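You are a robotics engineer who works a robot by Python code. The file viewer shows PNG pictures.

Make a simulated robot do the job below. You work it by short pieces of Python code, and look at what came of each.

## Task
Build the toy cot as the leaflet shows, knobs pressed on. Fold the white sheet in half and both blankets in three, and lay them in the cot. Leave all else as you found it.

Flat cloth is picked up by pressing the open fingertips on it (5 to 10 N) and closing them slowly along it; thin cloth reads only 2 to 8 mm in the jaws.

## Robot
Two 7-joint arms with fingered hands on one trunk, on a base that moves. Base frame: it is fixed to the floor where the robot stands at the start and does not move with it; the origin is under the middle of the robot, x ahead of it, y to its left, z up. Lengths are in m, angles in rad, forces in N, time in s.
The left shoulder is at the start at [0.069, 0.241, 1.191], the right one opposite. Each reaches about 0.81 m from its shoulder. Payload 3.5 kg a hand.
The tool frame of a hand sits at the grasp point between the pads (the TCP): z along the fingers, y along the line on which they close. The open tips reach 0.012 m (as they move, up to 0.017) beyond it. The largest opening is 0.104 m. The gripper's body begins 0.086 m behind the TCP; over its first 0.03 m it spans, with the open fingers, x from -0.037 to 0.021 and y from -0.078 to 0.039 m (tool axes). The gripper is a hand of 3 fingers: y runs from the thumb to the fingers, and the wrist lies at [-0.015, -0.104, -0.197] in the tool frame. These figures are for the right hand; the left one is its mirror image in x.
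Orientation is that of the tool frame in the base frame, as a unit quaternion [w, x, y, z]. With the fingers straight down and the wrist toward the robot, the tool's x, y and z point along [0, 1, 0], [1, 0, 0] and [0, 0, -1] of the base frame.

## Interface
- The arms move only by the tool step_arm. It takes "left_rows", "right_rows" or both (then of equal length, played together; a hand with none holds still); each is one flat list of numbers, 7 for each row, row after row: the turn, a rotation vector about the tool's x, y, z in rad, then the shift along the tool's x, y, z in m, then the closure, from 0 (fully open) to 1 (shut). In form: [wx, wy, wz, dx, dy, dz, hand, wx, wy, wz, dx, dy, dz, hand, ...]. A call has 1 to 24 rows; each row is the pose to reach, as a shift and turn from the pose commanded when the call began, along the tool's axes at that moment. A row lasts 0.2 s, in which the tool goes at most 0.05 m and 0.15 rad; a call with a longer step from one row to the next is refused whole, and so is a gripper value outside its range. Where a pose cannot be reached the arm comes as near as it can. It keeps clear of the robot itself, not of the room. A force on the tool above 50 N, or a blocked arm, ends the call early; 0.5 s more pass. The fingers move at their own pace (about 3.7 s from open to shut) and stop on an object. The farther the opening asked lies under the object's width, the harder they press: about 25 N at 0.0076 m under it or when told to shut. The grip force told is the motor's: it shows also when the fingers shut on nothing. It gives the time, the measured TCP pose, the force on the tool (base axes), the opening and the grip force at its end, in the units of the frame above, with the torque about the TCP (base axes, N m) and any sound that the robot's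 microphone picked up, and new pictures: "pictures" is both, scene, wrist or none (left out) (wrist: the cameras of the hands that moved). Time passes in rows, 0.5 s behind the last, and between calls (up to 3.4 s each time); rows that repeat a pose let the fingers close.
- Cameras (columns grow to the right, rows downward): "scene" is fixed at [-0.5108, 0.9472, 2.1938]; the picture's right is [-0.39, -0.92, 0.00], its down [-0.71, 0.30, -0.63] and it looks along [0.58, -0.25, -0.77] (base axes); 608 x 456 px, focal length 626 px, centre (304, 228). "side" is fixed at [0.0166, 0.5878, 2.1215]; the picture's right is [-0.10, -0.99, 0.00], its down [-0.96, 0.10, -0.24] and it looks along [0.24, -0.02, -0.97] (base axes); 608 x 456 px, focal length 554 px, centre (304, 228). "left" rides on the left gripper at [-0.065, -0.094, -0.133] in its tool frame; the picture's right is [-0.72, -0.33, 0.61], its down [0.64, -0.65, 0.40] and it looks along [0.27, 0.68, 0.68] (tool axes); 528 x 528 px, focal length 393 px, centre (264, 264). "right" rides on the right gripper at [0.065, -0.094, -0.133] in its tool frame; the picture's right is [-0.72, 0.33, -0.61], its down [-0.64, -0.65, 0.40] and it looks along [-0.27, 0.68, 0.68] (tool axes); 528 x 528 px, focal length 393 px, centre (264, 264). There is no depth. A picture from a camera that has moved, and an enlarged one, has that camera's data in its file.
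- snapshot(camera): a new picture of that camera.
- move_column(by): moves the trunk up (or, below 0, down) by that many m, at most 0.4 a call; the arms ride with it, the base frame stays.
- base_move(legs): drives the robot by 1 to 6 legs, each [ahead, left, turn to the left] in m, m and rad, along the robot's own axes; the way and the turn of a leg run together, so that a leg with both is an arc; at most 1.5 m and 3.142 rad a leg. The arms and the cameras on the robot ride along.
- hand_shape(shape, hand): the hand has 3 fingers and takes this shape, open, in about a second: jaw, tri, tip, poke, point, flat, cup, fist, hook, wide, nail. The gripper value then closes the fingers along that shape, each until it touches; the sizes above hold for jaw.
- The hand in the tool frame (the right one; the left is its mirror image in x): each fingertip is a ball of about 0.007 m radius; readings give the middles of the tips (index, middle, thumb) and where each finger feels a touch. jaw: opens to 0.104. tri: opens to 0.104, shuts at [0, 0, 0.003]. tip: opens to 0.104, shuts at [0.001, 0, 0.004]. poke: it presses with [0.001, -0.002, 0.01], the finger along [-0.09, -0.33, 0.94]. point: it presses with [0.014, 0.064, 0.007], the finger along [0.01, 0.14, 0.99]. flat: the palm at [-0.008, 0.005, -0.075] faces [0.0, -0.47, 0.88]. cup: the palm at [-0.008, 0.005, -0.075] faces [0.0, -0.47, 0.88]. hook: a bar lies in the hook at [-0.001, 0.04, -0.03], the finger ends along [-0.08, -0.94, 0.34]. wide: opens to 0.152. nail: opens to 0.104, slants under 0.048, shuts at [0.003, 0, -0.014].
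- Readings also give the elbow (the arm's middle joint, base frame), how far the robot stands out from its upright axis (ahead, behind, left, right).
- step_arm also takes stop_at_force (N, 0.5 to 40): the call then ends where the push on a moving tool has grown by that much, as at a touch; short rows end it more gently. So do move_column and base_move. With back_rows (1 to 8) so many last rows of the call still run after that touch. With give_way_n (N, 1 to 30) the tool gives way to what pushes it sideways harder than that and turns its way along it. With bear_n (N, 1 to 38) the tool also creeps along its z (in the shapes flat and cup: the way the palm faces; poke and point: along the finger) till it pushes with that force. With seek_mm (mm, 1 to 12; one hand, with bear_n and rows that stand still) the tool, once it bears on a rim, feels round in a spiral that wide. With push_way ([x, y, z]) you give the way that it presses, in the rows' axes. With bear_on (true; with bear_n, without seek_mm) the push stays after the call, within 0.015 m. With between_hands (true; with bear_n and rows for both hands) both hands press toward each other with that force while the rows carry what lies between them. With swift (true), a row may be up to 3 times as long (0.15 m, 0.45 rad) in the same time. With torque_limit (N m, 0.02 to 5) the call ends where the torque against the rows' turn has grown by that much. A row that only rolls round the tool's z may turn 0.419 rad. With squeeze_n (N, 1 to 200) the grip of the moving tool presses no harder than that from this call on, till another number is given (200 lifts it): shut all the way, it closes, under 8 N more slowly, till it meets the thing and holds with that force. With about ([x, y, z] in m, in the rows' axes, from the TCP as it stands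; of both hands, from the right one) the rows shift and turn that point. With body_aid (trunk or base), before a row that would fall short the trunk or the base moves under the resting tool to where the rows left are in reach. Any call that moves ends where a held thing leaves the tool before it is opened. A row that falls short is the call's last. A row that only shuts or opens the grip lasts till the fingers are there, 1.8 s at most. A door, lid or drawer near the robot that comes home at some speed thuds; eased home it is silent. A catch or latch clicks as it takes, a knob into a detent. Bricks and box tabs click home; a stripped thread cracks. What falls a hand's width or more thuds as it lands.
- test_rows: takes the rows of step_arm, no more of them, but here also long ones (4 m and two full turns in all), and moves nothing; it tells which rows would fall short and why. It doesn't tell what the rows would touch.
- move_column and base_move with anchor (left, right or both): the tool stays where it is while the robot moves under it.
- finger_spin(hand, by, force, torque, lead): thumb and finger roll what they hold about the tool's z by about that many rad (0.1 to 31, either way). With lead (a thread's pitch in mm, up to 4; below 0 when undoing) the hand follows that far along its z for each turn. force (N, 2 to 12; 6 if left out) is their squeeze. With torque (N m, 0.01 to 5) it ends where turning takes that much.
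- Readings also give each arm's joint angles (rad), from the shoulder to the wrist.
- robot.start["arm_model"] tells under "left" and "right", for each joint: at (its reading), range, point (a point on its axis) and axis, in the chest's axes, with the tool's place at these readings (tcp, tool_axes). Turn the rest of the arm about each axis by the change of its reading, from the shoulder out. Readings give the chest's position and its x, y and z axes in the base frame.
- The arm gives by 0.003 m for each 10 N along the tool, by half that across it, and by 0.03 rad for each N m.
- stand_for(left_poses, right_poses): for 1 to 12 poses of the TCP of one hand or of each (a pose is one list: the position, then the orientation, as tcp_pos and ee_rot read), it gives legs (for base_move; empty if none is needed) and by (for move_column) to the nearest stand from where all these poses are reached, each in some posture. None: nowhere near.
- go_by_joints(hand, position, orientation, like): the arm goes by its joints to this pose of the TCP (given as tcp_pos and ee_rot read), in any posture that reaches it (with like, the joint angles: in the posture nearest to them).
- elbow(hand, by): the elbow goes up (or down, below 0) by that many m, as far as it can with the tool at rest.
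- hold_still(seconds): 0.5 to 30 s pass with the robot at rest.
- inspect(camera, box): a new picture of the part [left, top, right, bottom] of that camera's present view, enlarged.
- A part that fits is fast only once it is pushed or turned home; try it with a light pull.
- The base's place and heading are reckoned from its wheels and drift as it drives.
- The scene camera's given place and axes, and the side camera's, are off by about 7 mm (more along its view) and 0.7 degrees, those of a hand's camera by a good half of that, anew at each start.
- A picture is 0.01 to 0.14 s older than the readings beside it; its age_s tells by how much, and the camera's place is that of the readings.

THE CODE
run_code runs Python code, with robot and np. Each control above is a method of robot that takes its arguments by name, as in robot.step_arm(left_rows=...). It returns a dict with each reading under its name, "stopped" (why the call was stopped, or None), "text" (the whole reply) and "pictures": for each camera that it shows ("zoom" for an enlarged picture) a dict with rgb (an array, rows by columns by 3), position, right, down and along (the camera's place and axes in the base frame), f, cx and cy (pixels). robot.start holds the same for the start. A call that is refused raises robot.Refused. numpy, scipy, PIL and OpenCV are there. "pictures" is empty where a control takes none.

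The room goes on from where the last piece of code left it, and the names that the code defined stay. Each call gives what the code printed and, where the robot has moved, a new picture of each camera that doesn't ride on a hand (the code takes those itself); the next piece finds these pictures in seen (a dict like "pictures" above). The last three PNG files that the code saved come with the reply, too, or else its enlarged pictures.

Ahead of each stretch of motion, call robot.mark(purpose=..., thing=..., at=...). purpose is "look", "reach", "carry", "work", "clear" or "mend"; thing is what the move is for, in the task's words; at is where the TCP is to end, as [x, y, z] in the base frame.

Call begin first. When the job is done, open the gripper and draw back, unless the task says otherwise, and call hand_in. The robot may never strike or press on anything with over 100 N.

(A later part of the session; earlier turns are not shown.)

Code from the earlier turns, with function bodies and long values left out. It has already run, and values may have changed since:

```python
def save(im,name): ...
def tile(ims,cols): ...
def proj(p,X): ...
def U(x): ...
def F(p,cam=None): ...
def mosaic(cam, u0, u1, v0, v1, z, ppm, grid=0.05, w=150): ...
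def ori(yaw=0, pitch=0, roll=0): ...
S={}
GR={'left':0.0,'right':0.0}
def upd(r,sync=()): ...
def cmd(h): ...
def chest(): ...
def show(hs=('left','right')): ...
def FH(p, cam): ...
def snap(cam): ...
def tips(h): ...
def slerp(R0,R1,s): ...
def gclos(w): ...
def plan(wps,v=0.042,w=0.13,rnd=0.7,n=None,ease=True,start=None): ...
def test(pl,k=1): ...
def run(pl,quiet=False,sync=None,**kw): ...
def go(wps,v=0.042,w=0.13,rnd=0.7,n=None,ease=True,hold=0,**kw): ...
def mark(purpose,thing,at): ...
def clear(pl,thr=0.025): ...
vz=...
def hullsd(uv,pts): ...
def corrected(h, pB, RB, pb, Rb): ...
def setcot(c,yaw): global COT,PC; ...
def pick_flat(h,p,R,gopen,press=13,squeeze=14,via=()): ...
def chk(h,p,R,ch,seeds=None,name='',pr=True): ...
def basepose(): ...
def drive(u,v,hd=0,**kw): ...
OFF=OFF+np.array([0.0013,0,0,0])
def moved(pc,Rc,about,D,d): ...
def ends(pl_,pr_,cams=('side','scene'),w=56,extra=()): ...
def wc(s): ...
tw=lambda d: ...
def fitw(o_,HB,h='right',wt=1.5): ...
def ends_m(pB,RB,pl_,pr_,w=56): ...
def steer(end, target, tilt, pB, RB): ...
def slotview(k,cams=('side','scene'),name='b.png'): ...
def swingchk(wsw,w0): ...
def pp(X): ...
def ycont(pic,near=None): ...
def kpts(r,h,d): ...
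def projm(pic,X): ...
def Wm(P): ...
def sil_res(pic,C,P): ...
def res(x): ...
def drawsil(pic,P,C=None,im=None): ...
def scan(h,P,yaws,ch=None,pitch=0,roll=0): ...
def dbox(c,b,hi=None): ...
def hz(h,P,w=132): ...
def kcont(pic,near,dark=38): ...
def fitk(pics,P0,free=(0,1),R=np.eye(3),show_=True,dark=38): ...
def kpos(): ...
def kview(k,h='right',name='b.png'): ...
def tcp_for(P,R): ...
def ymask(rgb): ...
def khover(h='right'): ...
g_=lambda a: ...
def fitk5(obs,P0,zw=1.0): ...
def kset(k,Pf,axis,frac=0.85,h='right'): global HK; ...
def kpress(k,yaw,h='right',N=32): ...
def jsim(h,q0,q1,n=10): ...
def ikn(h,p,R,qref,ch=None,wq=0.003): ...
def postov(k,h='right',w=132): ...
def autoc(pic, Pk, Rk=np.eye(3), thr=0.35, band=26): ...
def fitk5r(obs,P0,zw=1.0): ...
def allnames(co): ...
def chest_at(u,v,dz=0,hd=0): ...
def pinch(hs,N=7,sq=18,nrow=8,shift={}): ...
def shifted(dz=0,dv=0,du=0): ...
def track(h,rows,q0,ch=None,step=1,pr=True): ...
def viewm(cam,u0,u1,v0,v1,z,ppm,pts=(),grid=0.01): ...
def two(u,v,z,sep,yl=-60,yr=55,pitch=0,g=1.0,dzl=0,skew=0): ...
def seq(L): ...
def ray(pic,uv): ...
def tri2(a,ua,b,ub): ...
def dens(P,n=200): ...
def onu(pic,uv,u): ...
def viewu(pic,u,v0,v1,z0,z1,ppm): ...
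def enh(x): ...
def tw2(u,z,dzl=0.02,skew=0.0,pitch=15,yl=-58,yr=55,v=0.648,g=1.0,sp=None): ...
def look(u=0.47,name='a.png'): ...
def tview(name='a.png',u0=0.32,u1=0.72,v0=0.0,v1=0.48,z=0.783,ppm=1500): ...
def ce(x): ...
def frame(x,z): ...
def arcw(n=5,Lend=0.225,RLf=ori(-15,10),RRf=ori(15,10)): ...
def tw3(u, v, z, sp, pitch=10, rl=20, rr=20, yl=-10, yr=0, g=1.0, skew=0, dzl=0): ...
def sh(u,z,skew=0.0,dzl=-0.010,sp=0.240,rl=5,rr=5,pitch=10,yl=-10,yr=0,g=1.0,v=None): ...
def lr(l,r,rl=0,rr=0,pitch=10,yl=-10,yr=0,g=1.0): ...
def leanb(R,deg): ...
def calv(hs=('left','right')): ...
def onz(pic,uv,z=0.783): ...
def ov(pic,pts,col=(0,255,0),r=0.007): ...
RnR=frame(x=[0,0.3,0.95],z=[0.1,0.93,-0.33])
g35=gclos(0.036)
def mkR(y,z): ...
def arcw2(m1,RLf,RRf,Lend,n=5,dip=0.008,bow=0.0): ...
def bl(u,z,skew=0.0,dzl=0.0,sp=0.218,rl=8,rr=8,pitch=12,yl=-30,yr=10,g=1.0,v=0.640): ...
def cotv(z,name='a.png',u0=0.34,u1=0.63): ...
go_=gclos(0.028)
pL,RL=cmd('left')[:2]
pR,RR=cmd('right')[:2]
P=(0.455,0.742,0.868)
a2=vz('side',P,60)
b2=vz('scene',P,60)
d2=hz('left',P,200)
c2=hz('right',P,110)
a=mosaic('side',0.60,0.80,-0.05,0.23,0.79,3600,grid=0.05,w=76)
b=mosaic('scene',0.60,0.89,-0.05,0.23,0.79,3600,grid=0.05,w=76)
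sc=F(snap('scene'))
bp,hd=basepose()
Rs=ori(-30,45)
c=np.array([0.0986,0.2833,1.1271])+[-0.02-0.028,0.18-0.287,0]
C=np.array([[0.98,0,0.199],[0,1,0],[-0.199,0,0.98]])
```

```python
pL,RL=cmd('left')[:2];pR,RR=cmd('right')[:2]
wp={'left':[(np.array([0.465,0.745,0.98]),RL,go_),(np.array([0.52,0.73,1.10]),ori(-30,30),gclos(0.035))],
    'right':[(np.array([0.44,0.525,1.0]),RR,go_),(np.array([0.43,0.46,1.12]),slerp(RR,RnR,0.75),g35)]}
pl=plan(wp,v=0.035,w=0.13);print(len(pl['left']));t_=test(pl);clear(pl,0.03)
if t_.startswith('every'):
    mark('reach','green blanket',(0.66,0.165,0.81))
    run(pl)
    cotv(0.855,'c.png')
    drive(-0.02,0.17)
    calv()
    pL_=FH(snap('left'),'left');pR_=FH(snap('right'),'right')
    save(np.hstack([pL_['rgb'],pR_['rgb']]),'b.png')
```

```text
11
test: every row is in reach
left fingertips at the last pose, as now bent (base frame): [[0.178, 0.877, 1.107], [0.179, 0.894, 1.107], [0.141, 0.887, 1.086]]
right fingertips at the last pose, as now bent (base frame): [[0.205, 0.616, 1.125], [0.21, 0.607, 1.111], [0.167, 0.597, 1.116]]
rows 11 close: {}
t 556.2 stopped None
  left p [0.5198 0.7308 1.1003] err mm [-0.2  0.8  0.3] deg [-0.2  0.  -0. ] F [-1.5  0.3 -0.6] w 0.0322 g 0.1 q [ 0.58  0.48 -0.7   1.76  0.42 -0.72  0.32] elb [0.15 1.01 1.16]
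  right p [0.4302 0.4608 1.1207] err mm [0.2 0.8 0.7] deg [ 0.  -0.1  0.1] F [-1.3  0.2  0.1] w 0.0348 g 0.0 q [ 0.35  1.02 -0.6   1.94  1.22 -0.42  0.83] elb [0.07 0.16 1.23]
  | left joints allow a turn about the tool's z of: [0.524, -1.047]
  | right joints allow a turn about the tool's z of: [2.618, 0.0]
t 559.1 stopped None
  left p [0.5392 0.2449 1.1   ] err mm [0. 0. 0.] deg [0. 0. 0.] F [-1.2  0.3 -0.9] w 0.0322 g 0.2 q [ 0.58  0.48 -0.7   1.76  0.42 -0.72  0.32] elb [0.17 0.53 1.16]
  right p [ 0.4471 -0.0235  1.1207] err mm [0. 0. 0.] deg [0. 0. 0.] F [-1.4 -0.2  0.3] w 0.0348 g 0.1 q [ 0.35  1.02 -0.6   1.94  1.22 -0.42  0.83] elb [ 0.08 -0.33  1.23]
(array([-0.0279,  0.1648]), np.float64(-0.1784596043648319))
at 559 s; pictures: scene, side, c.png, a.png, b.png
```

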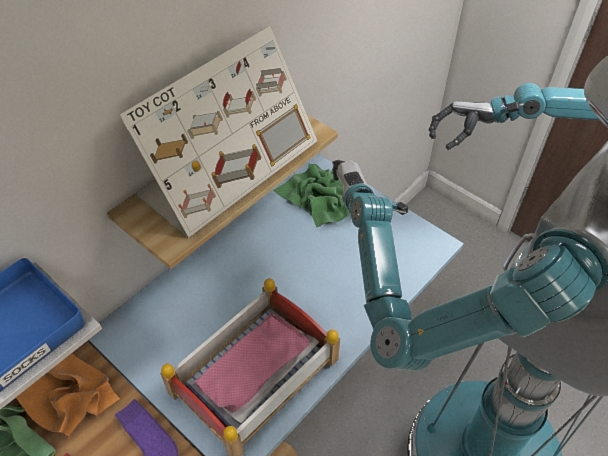

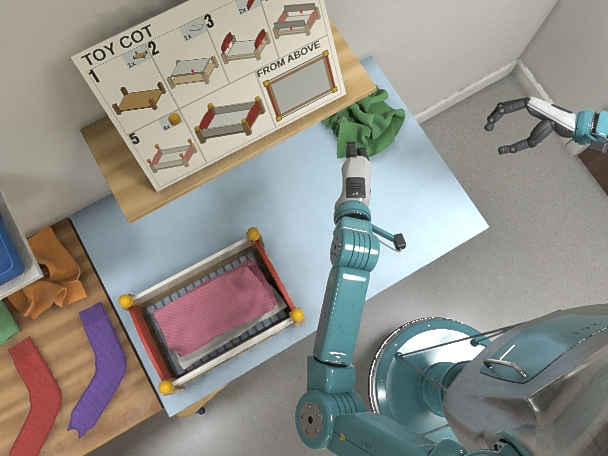

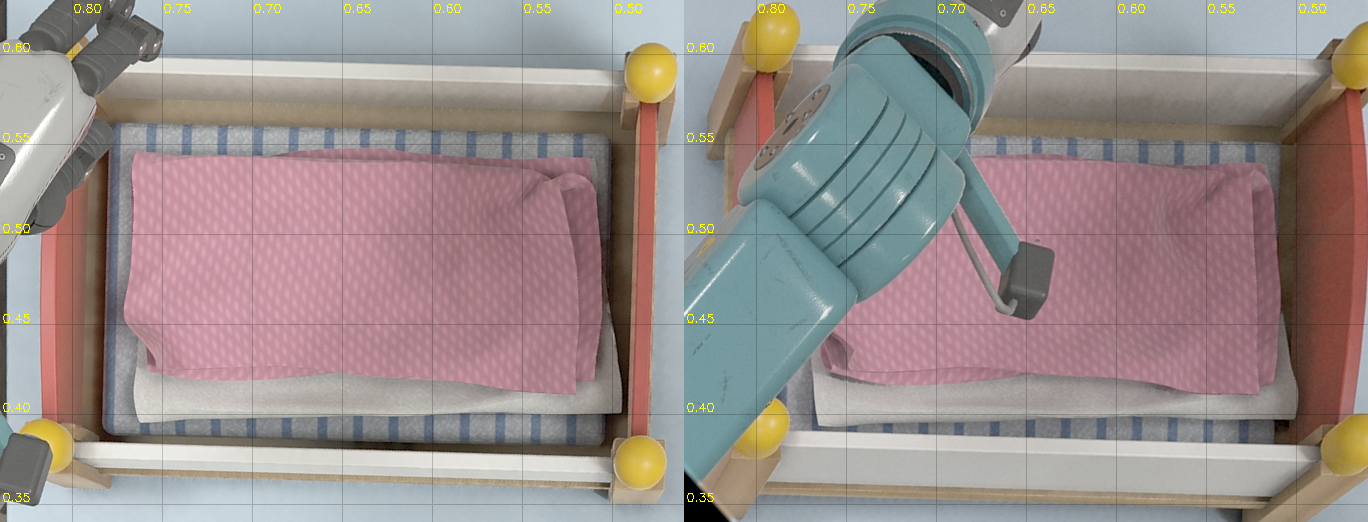

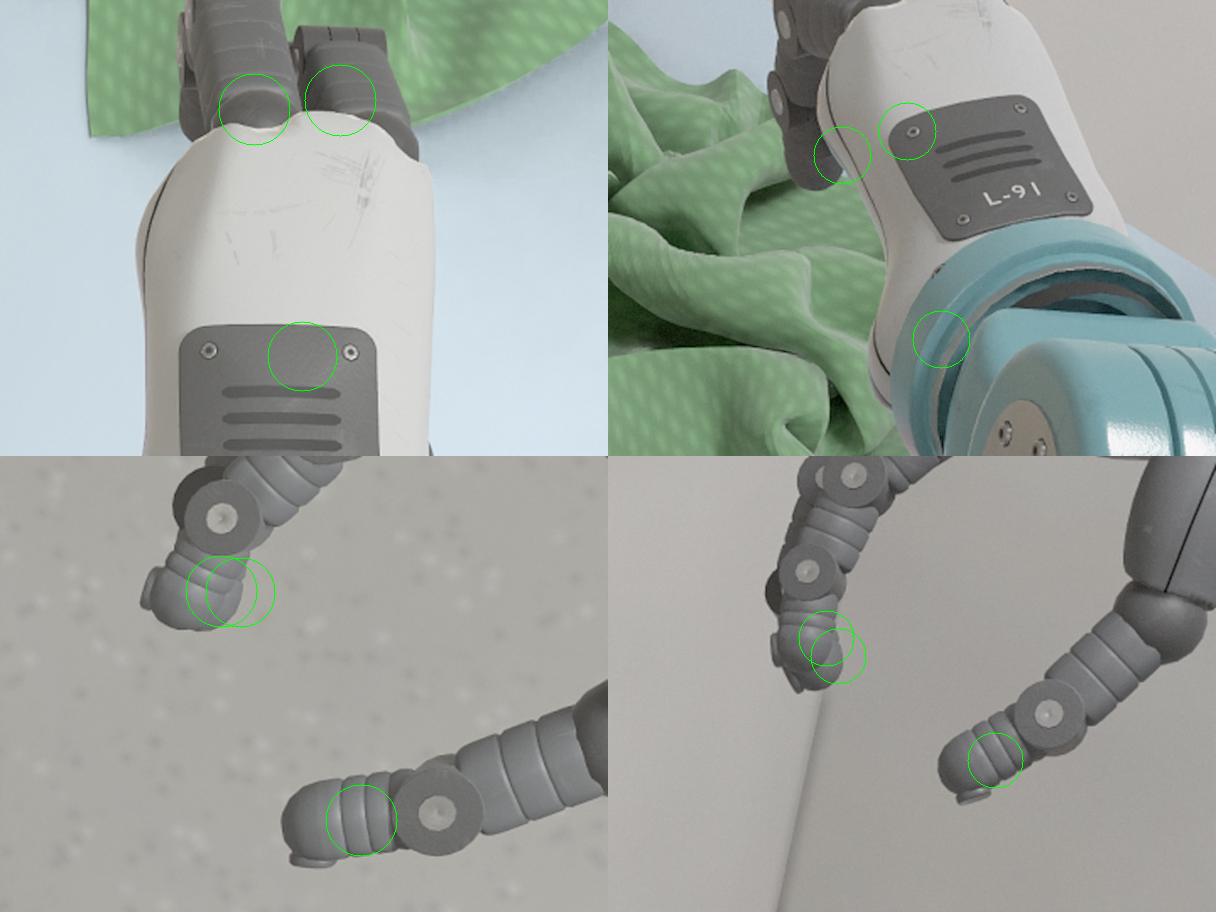

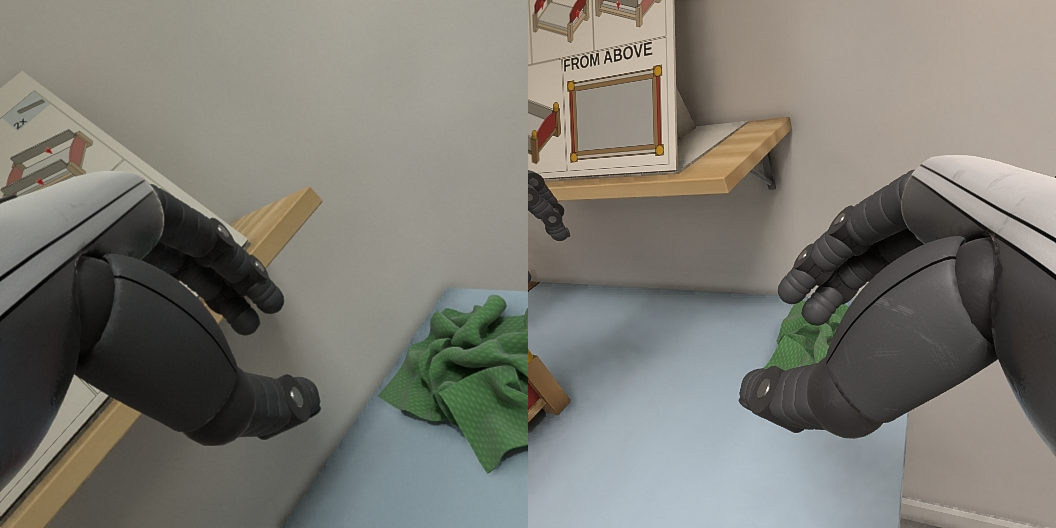

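```python
P=(0.665,0.165,0.79)
d2=hz('left',P,110);a2=vz('side',P,60)
save(tile([g_(a2['rgb']),g_(d2['rgb'])],2),'a.png')
```

```text
at 559 s; pictures: a.png
```

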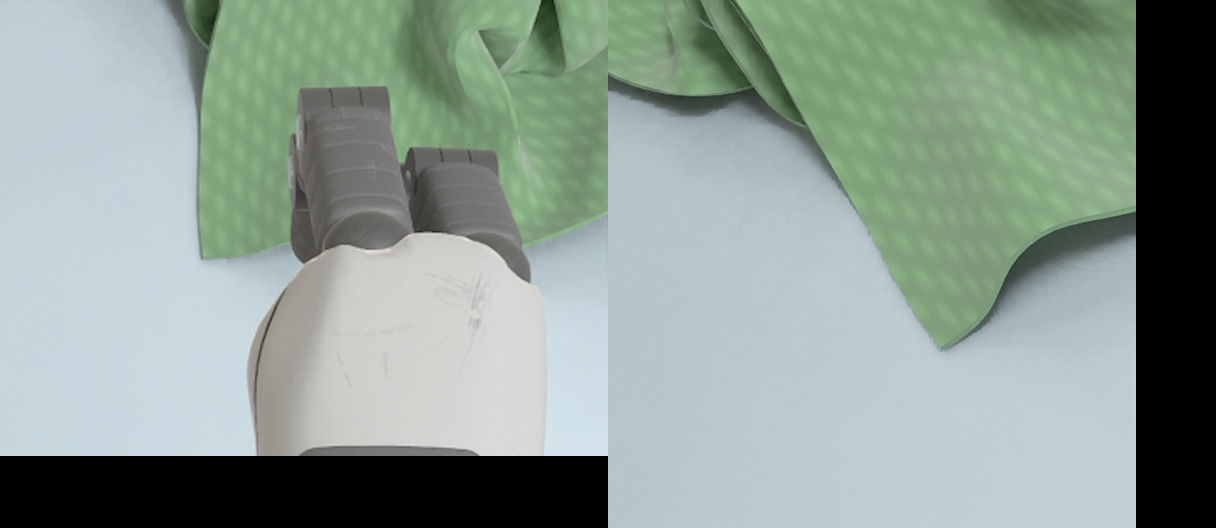

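```python
ps=onz(a2,(202,259));ph=onz(d2,(941-608,349));print(ps,ph,ph-ps)
OFF[:2]+=np.array([0.5*((ph-ps)[0]-0.003),0.5*((ph-ps)[1]-0.0075)]);upd(S,('left','right'))
r=robot.move_column(by=-0.22);upd(r,('left','right'));show()
P=(0.665,0.16,0.79)
d2=hz('left',P,220);c2=hz('right',P,150);a2=vz('side',P,60);b2=vz('scene',P,60)
save(tile([g_(a2['rgb']),g_(b2['rgb']),g_(d2['rgb']),g_(c2['rgb'])],2),'a.png')
```

```text
[0.6748 0.191  0.783 ] [0.671  0.1833 0.783 ] [-0.0038 -0.0077  0.    ]
t 562.4 stopped None
  left p [0.5429 0.2508 0.8807] err mm [0. 0. 0.] deg [0. 0. 0.] F [-0.7  0.4 -0.6] w 0.0322 g 0.0 q [ 0.52  0.44 -0.57  1.96  0.36 -0.83  0.25] elb [0.18 0.53 0.91]
  right p [ 0.4501 -0.0179  0.9011] err mm [0. 0. 0.] deg [0. 0. 0.] F [-0.5 -0.3  0.9] w 0.0348 g 0.0 q [ 0.2   1.05 -0.37  2.12  1.1  -0.44  0.91] elb [ 0.09 -0.33  1.  ]
at 562 s; pictures: scene, side, a.png
```

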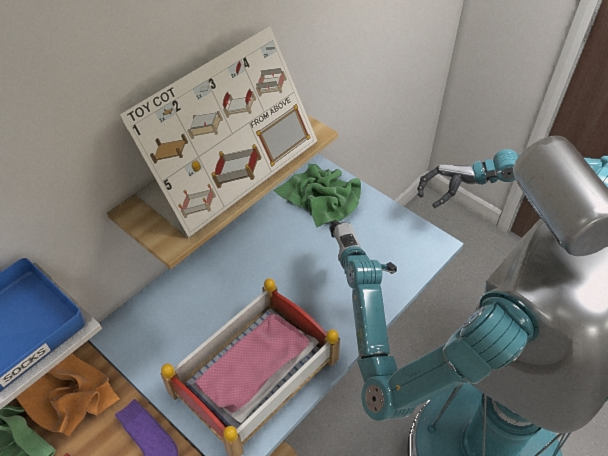

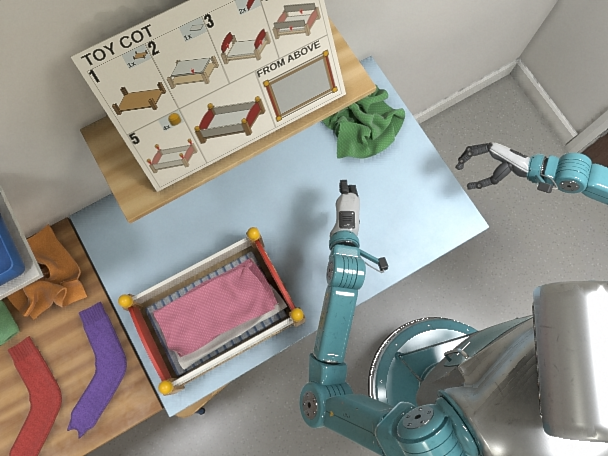

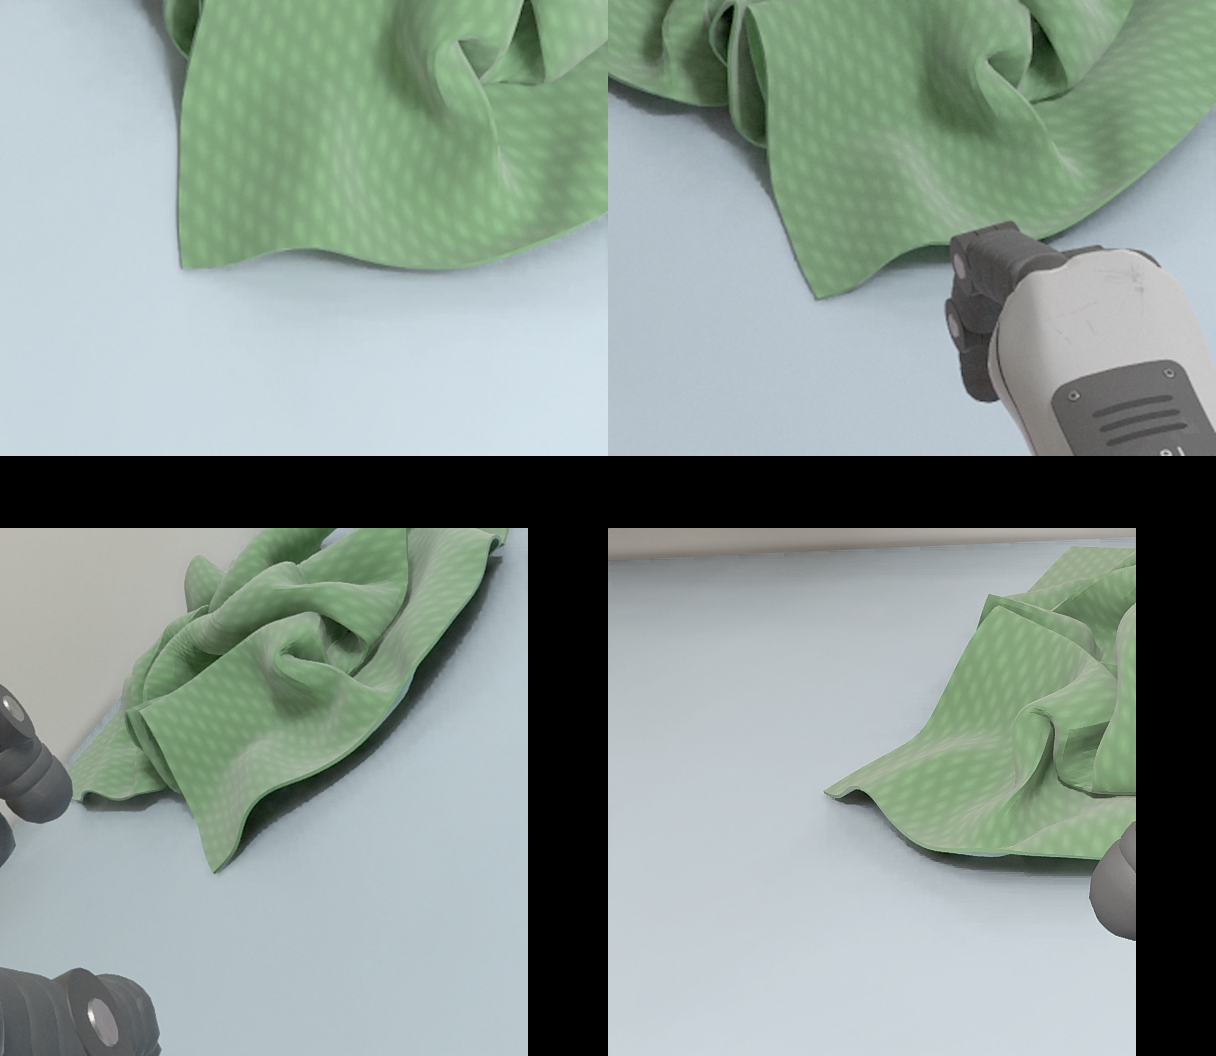

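```python
def curve3(pa,A,pb,B,zs=np.arange(0.775,0.84,0.0003)):
    B=np.array(B,float);Bd=np.vstack([np.linspace(B[i],B[i+1],30) for i in range(len(B)-1)])
    out=[]
    for uv in A:
        o,d=ray(pa,uv);best=None
        for z in zs:
            X=o+d*(z-o[2])/d[2];q=proj(pb,X);e=np.min(np.linalg.norm(Bd-q,axis=1))
            if best is None or e<best[0]:best=(e,U(X))
        out.append(best[1]);print(uv,best[1].round(4),round(best[0],1))
    return np.array(out)
A=[(182,268),(215,266),(250,258),(285,250),(315,249),(345,256),(380,264),(420,268),(470,264),(520,249),(570,229),(606,212)]
Bl=[(214,873),(228,860),(239,843),(246,820),(256,801),(275,789),(300,780),(325,765),(355,745),(380,720),(400,693),(425,655),(455,620),(480,580),(490,550)]
Bl=[(x,y-528) for x,y in Bl]
Ed=curve3(a2,A,d2,Bl)
Br=[(824,794),(835,796),(848,791),(860,790),(875,800),(890,822),(910,840),(935,849),(980,852),(1040,856),(1090,858)]
Br=[(x-608,y-528) for x,y in Br]
Ed2=curve3(a2,A,c2,Br)
```

```text
(182, 268) [0.6755 0.1904 0.7813] 0.2
(215, 266) [0.6715 0.183  0.7822] 0.3
(250, 258) [0.6675 0.1753 0.7864] 0.3
(285, 250) [0.6635 0.1677 0.7912] 0.1
(315, 249) [0.6596 0.1613 0.7921] 0.3
(345, 256) [0.6545 0.1553 0.7906] 0.3
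(380, 264) [0.6486 0.1484 0.7894] 0.4
(420, 268) [0.6427 0.14   0.7888] 0.1
(470, 264) [0.6373 0.1283 0.7885] 0.5
(520, 249) [0.634  0.1155 0.7897] 0.5
(570, 229) [0.6316 0.1023 0.7918] 0.3
(606, 212) [0.6308 0.092  0.7921] 0.6
(182, 268) [0.6759 0.1901 0.7801] 4.3
(215, 266) [0.6705 0.1838 0.7852] 0.2
(250, 258) [0.6672 0.1756 0.7876] 0.1
(285, 250) [0.6633 0.1679 0.7918] 0.1
(315, 249) [0.6586 0.1622 0.7954] 0.3
(345, 256) [0.6518 0.1579 0.7999] 0.1
(380, 264) [0.644  0.1529 0.8053] 0.0
(420, 268) [0.6365 0.1464 0.8107] 0.2
(470, 264) [0.6366 0.129  0.7909] 0.2
(520, 249) [0.6335 0.1161 0.7915] 0.3
(570, 229) [0.6313 0.1026 0.7927] 0.1
(606, 212) [0.6306 0.0922 0.7927] 0.7
at 562 s; pictures: none, as the robot has not moved
```

```python
tl=np.array(S['left_fingertips']);print(tl)
Rs=ori(-30,45);f_=np.array([np.cos(np.radians(-30)),np.sin(np.radians(-30)),0]);Pe=np.array([0.661,0.1635,0.7888])
def thumbat(P,R=Rs,t=tl[2]): return np.array(P)-R@t
gs=GR['left']
wp={'left':[(thumbat(Pe-0.06*f_+[0,0,0.03]),ori(-30,42),gs),(thumbat(Pe-0.028*f_+[0,0,0.006]),Rs,gs),(thumbat(Pe-0.016*f_),Rs,gs)]}
pl=plan(wp,v=0.02,w=0.1);print(len(pl['left']));t_=test(pl);clear(pl,0.04)
track('left',list(pl['left'])+[(thumbat(Pe+0.014*f_),Rs,1)],S['left_joint angles'],chest(),step=3)
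print(thumbat(Pe+0.012*f_)+tl@Rs.T)
```

```text
[[-0.0059  0.0254  0.0033]
 [ 0.0107  0.0236  0.0042]
 [ 0.0001 -0.0249  0.0031]]
10
test: every row is in reach
left fingertips at the last pose, as now bent (base frame): [[0.54, 0.411, 0.823], [0.541, 0.428, 0.822], [0.505, 0.421, 0.788]]
rows 10 close: {('left', 'table'): (0.0019, 'tip', 9)}
0 [0.547 0.247 0.878] e 0.0 [ 0.53  0.43 -0.57  1.94  0.35 -0.81  0.25] elb [0.18 0.52 0.91] m 0.58 4
3 [0.588 0.214 0.857] e 0.0 [ 0.56  0.3  -0.6   1.7   0.27 -0.57  0.21] elb [0.19 0.48 0.9 ] m 0.7 2
6 [0.629 0.182 0.832] e 0.0 [ 0.62  0.16 -0.62  1.38  0.21 -0.29  0.18] elb [0.21 0.44 0.9 ] m 0.56 2
9 [0.66  0.164 0.809] e 0.0 [ 0.73  0.07 -0.67  1.07  0.22 -0.07  0.17] elb [0.24 0.41 0.92] m 0.47 2
10 [0.686 0.149 0.809] e 0.0001 [ 0.86  0.   -0.71  0.83  0.24  0.02  0.2 ] elb [0.27 0.39 0.94] m 0.4 2
[[0.6993 0.1344 0.8242]
 [0.7071 0.1491 0.8223]
 [0.6714 0.1575 0.7888]]
at 562 s; pictures: scene, side
```

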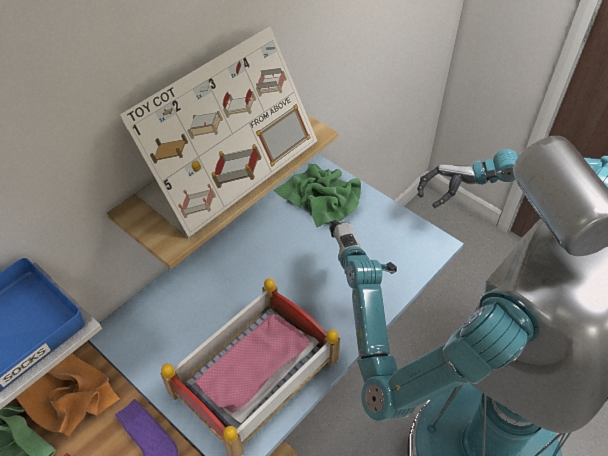

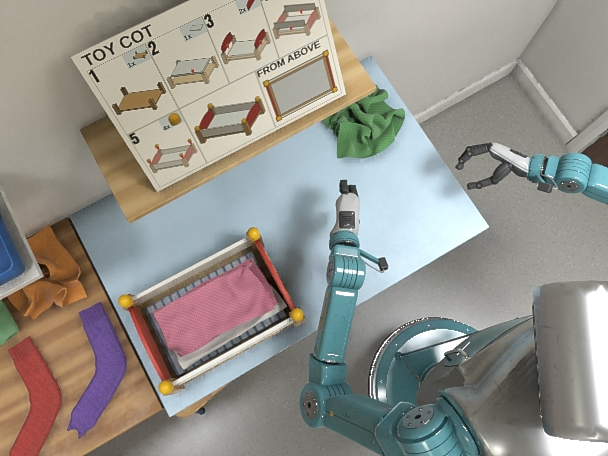

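```python
mark('reach','green blanket',thumbat(Pe+0.012*f_))
run(pl)
def gl(P=(0.665,0.16,0.795)):
    d2=hz('left',P,200);c2=hz('right',P,110);a2=vz('side',P,60);b2=vz('scene',P,60)
    save(tile([g_(a2['rgb']),g_(b2['rgb']),g_(d2['rgb']),g_(c2['rgb'])],2),'a.png');print(tips('left'))
    return a2,b2,d2,c2
a2,b2,d2,c2=gl()
```

```text
t 565.6 stopped None
  left p [0.6601 0.1643 0.8079] err mm [-0.3  0.6 -0.7] deg [ 0.2 -0.1 -0. ] F [-1.7  0.9  1.6] w 0.0337 g 0.0 q [ 0.73  0.07 -0.67  1.07  0.22 -0.07  0.16] elb [0.24 0.42 0.92]
  | left_touch: [-, -, [-0.0037, -0.0284, 0.0118]]
  | left joints allow a turn about the tool's z of: [1.396, -0.349]
[[0.6747 0.149  0.8235]
 [0.6825 0.1637 0.8217]
 [0.647  0.172  0.7889]]
at 566 s; pictures: scene, side, a.png
```

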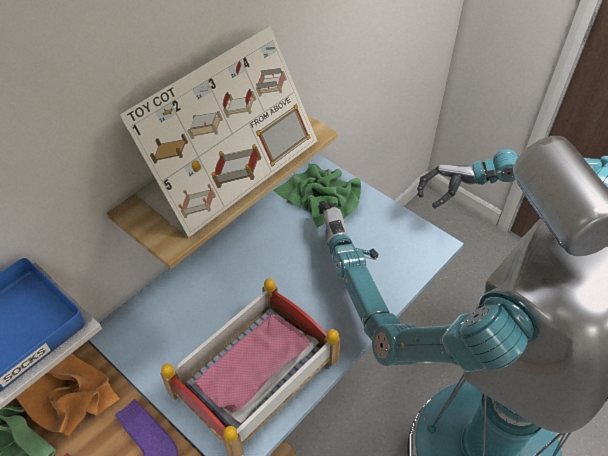

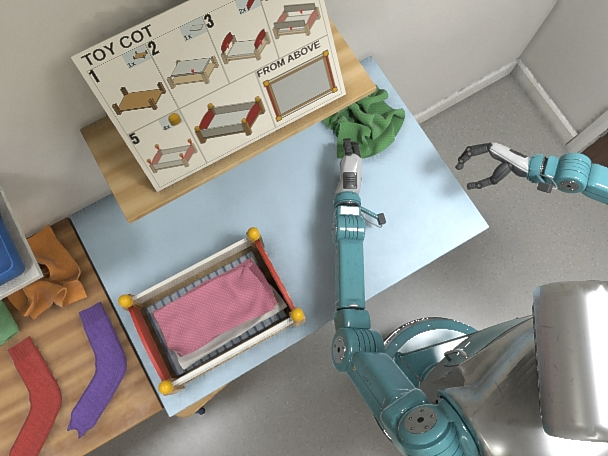

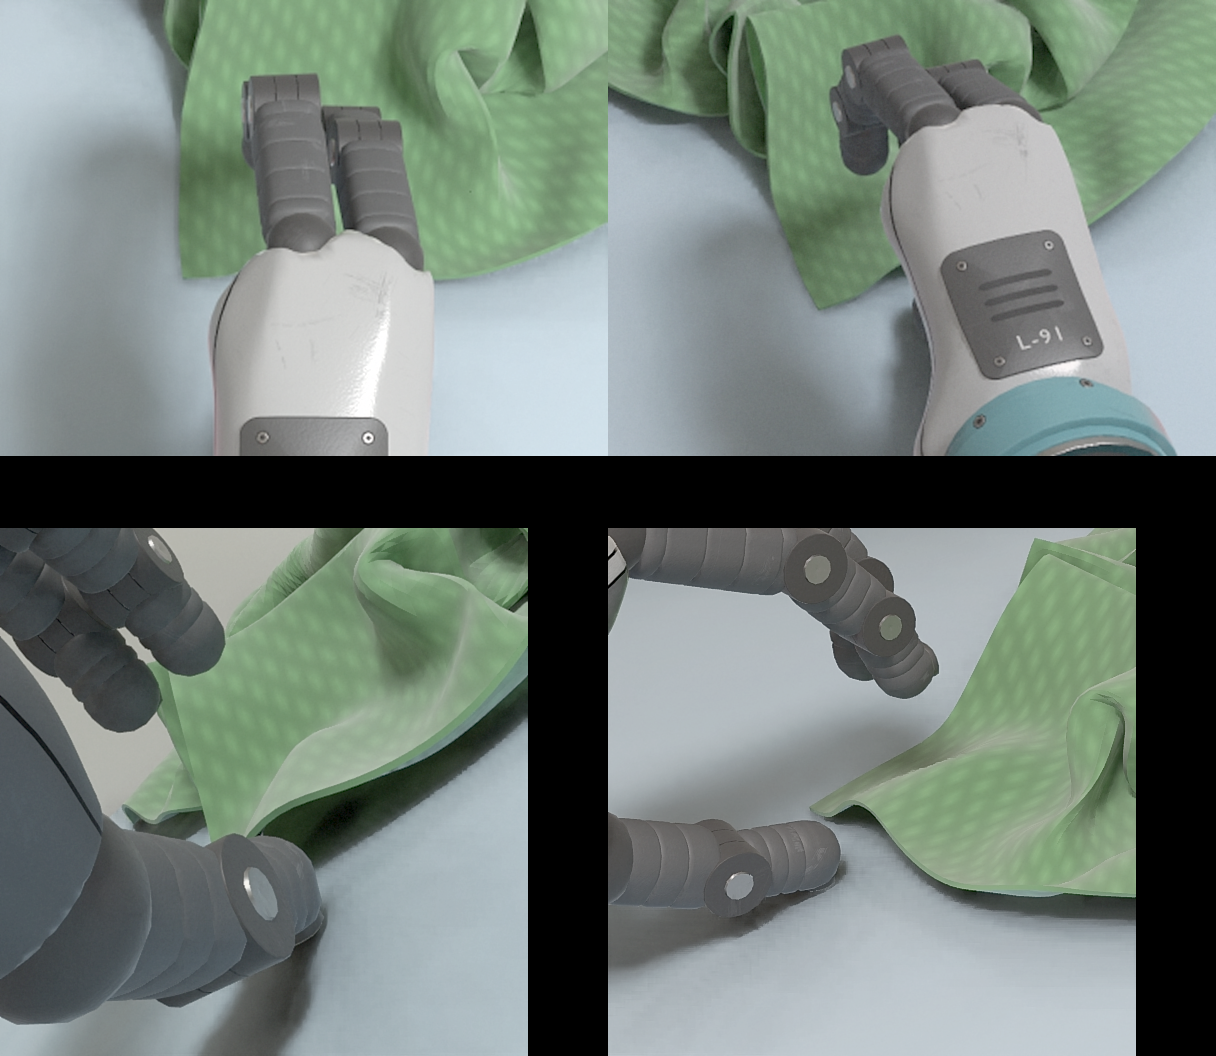

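```python
p,R=cmd('left')[:2]
pl=plan({'left':[(p+0.029*f_+[0,0,0.0004],Rs,gs)]},v=0.005);print(len(pl['left']));t_=test(pl)
if t_.startswith('every'):
    run(pl)
    a2,b2,d2,c2=gl((0.675,0.155,0.798))
```

```text
8
test: every row is in reach
left fingertips at the last pose, as now bent (base frame): [[0.569, 0.409, 0.823], [0.57, 0.426, 0.822], [0.534, 0.418, 0.789]]
t 567.7 stopped None
  left p [0.6848 0.1505 0.8084] err mm [-0.7  1.3 -0.6] deg [ 0.2 -0.1 -0. ] F [-2.5  1.   2.7] w 0.0341 g 0.0 q [ 0.85  0.01 -0.71  0.85  0.25  0.01  0.18] elb [0.27 0.39 0.94]
  | left_touch: [-, -, [-0.0042, -0.0274, 0.0122]]
  | left joints allow a turn about the tool's z of: [0.873, -0.349]
[[0.6994 0.1352 0.824 ]
 [0.7072 0.1499 0.8222]
 [0.6709 0.1583 0.789 ]]
at 568 s; pictures: scene, side, a.png
```

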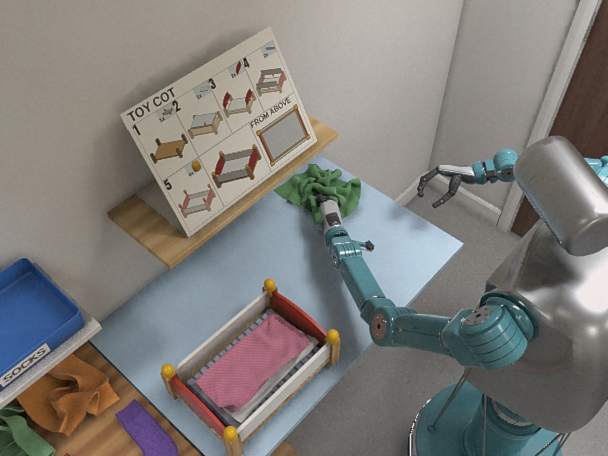

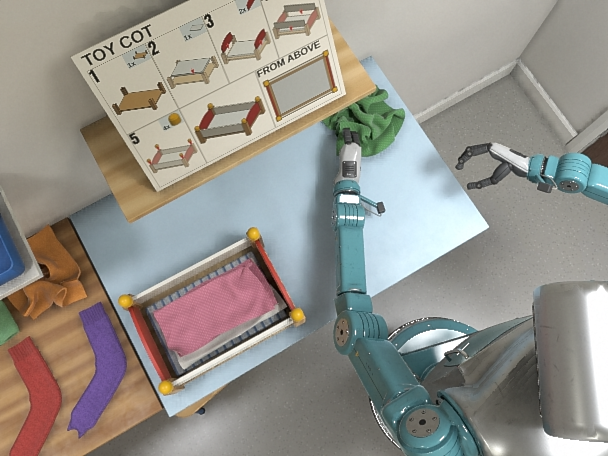

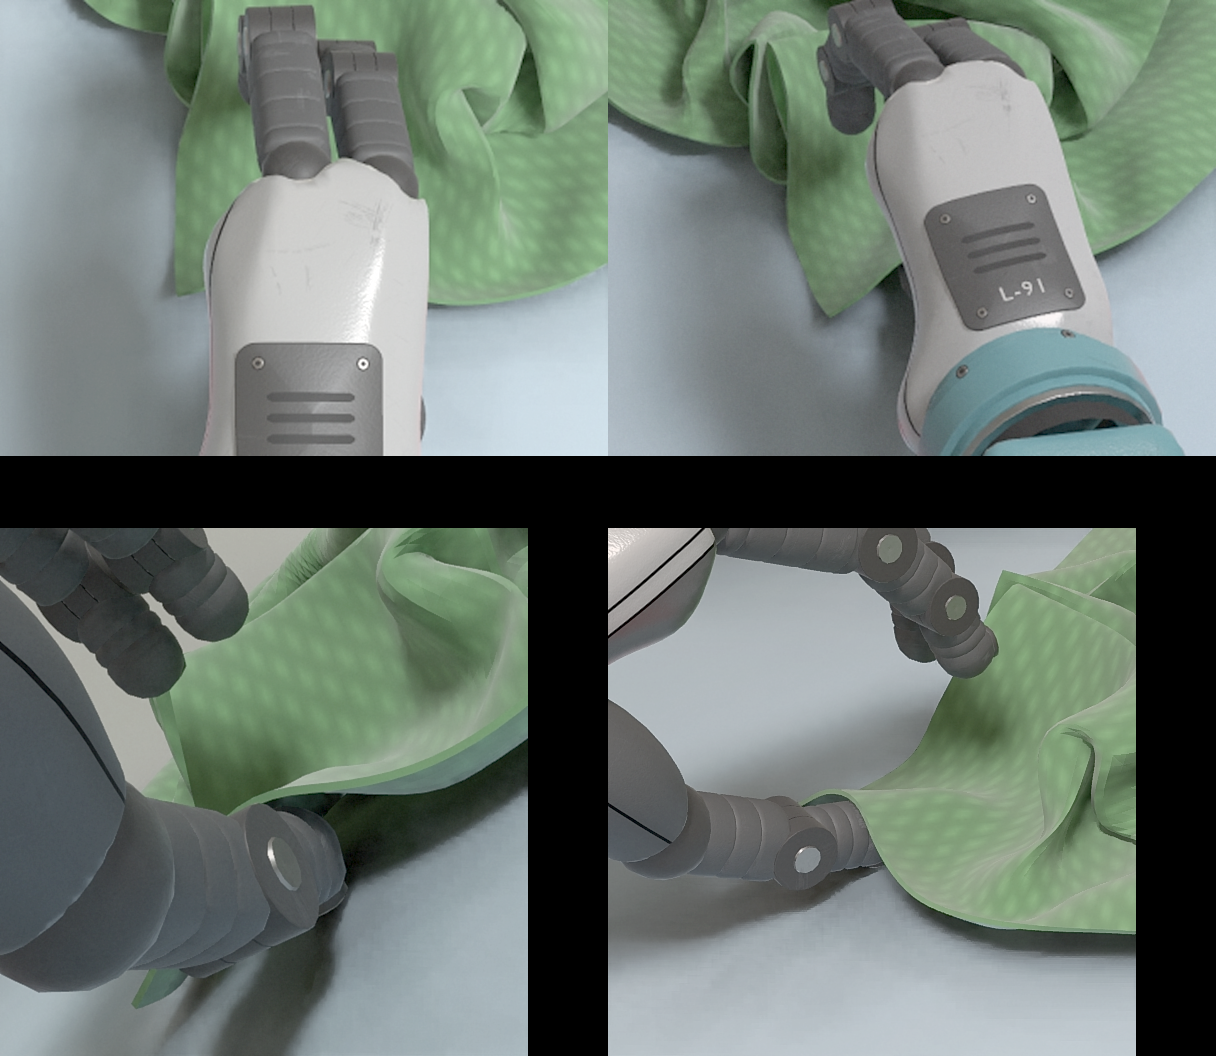

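```python
p,R=cmd('left')[:2]
d=-0.010*Rs[:,1]+0.004*Rs[:,0]+np.array([0,0,0.001])
rows=[(p+d*(i+1)/6+np.array([0,0,0.001]),Rs,gs+(1-gs)*(i+1)/6) for i in range(6)]
rows+= [rows[-1]]*3
run({'left':rows},squeeze_n=25)
a2,b2,d2,c2=gl((0.675,0.155,0.80));print(np.array(S['left_fingertips']))
```

```text
t 570.2 stopped None
  left p [0.6813 0.1575 0.8025] err mm [-0.1  1.3 -1.4] deg [ 0.2 -0.1 -0. ] F [-1.2 -0.2  0.1] w 0.0096 g 25.4 q [ 0.83  0.03 -0.72  0.87  0.25  0.02  0.19] elb [0.26 0.4  0.94]
  | left_mean force: [-1.15, -0.52, 0.16]
  | right_mean force: [-0.87, -0.25, 0.57]
  | left joints allow a turn about the tool's z of: [0.873, -0.349]
[[0.685  0.1502 0.8081]
 [0.6872 0.1667 0.801 ]
 [0.6763 0.1587 0.7991]]
[[-0.0045  0.0088  0.0009]
 [ 0.0109 -0.0007  0.0015]
 [-0.0015 -0.0059 -0.0011]]
at 570 s; pictures: scene, side, a.png
```

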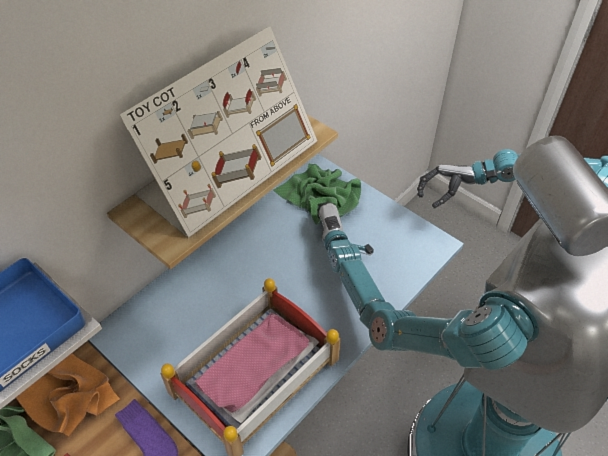

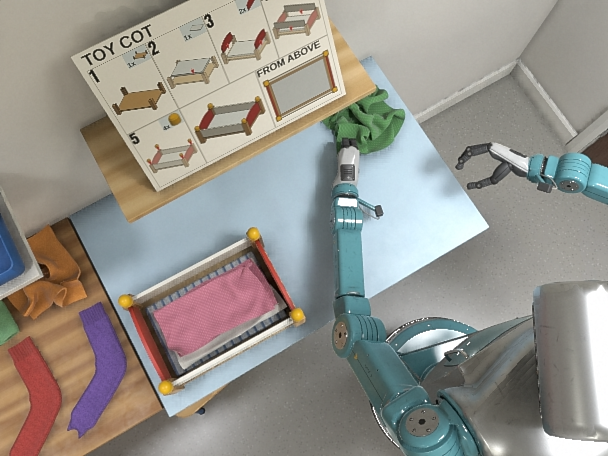

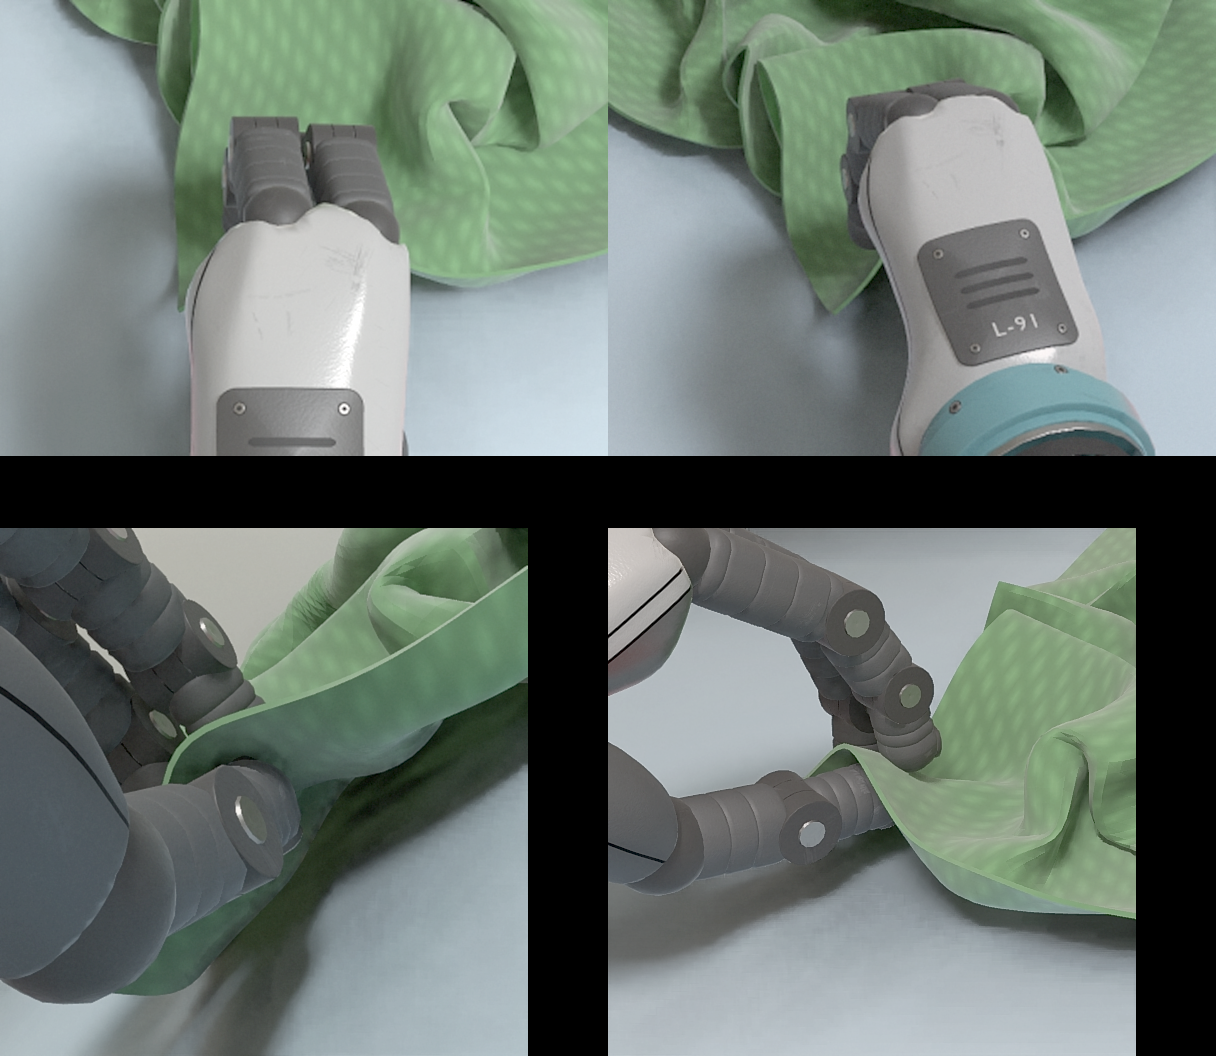

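```python
pL,RL=cmd('left')[:2];pR,RR=cmd('right')[:2]
RLh=ori(-45,15,0)
wp={'left':[(np.array([0.668,0.163,0.84]),RL,1.0),(np.array([0.62,0.185,0.90]),slerp(RL,RLh,0.3),1.0),(np.array([0.555,0.215,0.965]),slerp(RL,RLh,0.7),1.0),(np.array([0.50,0.235,1.02]),RLh,1.0)]}
pl=plan(wp,v=0.02,w=0.12);print(len(pl['left']));t_=test(pl);clear(pl,0.04)
if t_.startswith('every'):
    mark('carry','green blanket',(0.50,0.235,1.11))
    run(pl)
    a2=vz('side',(0.6,0.15,0.85),240);b2=vz('scene',(0.6,0.15,0.85),240)
    pR_=FH(snap('right'),'right')
    save(tile([g_(a2['rgb']),g_(b2['rgb']),g_(pR_['rgb'])],2),'a.png')
```

```text
17
test: every row is in reach
left fingertips at the last pose, as now bent (base frame): [[0.349, 0.408, 1.019], [0.345, 0.429, 1.016], [0.338, 0.416, 1.017]]
rows 17 close: {('left', 'table'): (0.0154, 'tip', 0)}
t 574.6 stopped None
  left p [0.4993 0.2358 1.0185] err mm [-0.7  0.8 -1.5] deg [-0.1  0.   0.2] F [-0.8 -0.5 -1.1] w 0.0014 g 25.5 q [ 1.08  0.53 -0.68  2.06  0.93 -1.37  0.3 ] elb [0.29 0.55 1.02]
  | left joints allow a turn about the tool's z of: [3.316, -1.047]
at 575 s; pictures: scene, side, a.png
```

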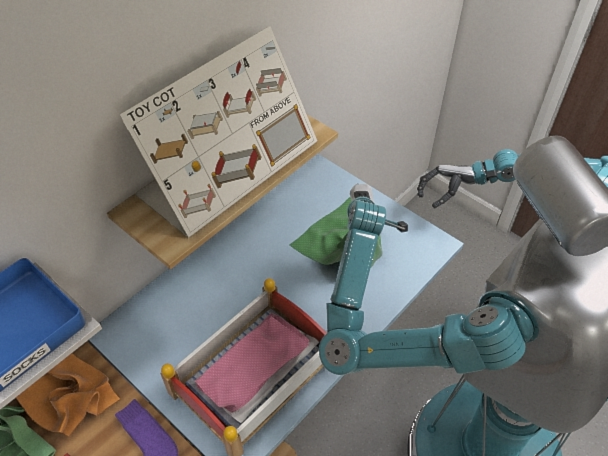

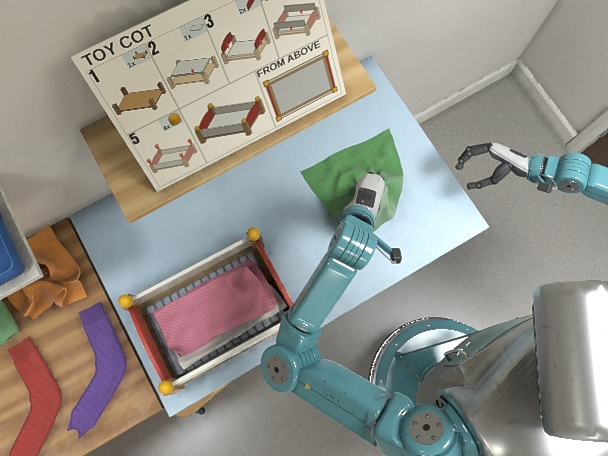

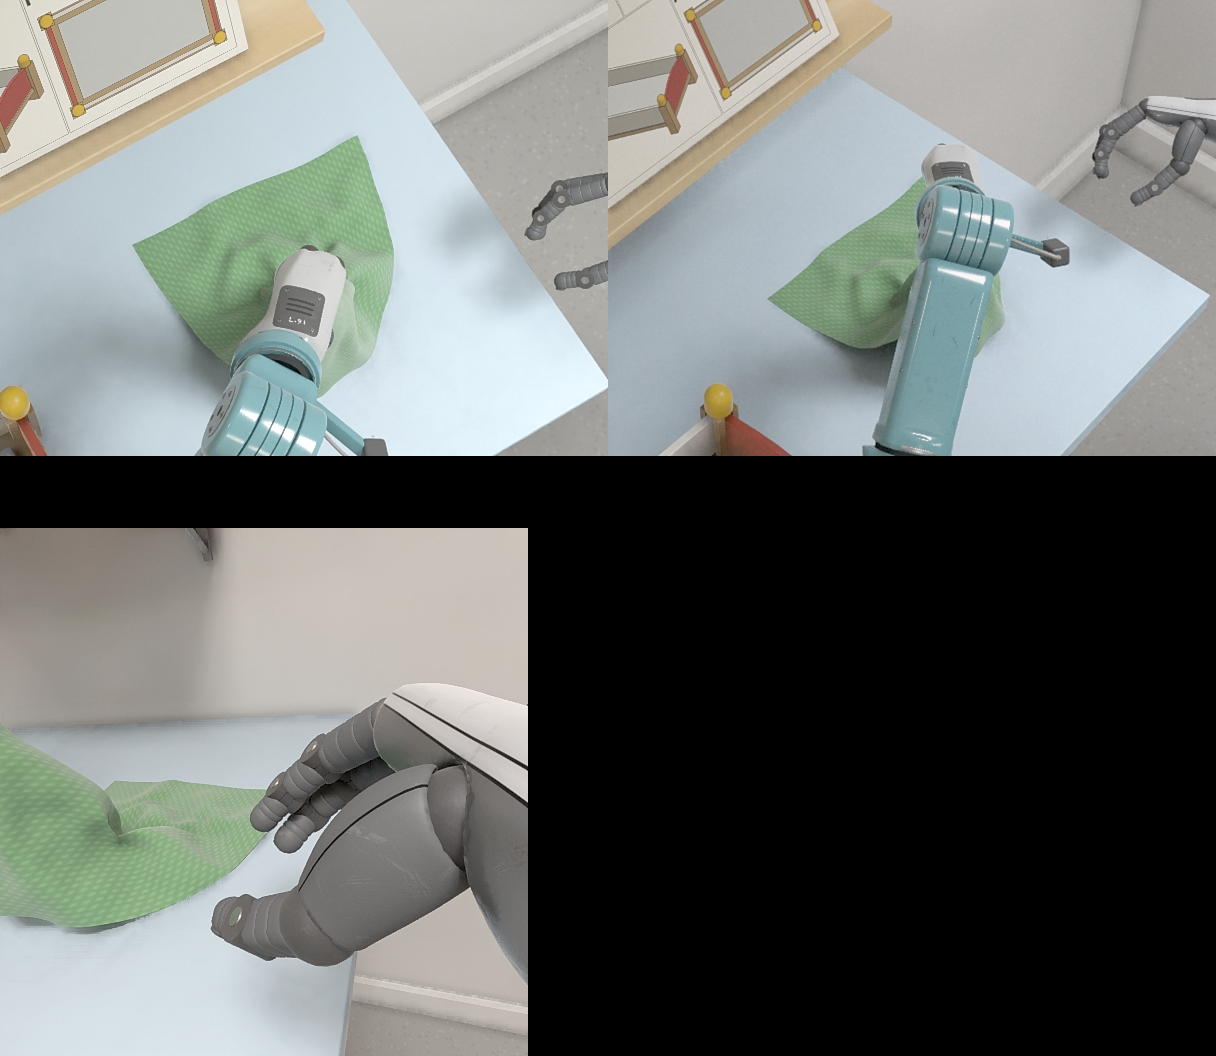

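```python
pa=onz(a2,(133,245));pb=onz(a2,(358,136));print(pa,pb,np.linalg.norm(pa-pb))
r=robot.move_column(by=0.09);upd(r,('left','right'));show()
a2=vz('side',(0.5,0.2,0.88),160);b2=vz('scene',(0.5,0.2,0.88),160)
pR_=FH(snap('right'),'right');pL_=FH(snap('left'),'left')
save(tile([g_(a2['rgb']),g_(b2['rgb']),g_(pL_['rgb']),g_(pR_['rgb'])],2),'a.png')
```

```text
[0.6912 0.2907 0.783 ] [0.677  0.0289 0.783 ] 0.26213887086777
t 577.4 stopped None
  left p [0.5005 0.2358 1.1076] err mm [0. 0. 0.] deg [0. 0. 0.] F [-0.7  0.1 -0.4] w 0.0014 g 25.0 q [ 1.04  0.51 -0.7   1.95  0.94 -1.33  0.23] elb [0.27 0.54 1.11]
  right p [ 0.4511 -0.0178  0.9893] err mm [0. 0. 0.] deg [0. 0. 0.] F [-0.9  0.1  0.2] w 0.0348 g 0.0 q [ 0.23  0.98 -0.41  2.02  1.18 -0.49  0.81] elb [ 0.08 -0.31  1.08]
at 578 s; pictures: scene, side, a.png
```

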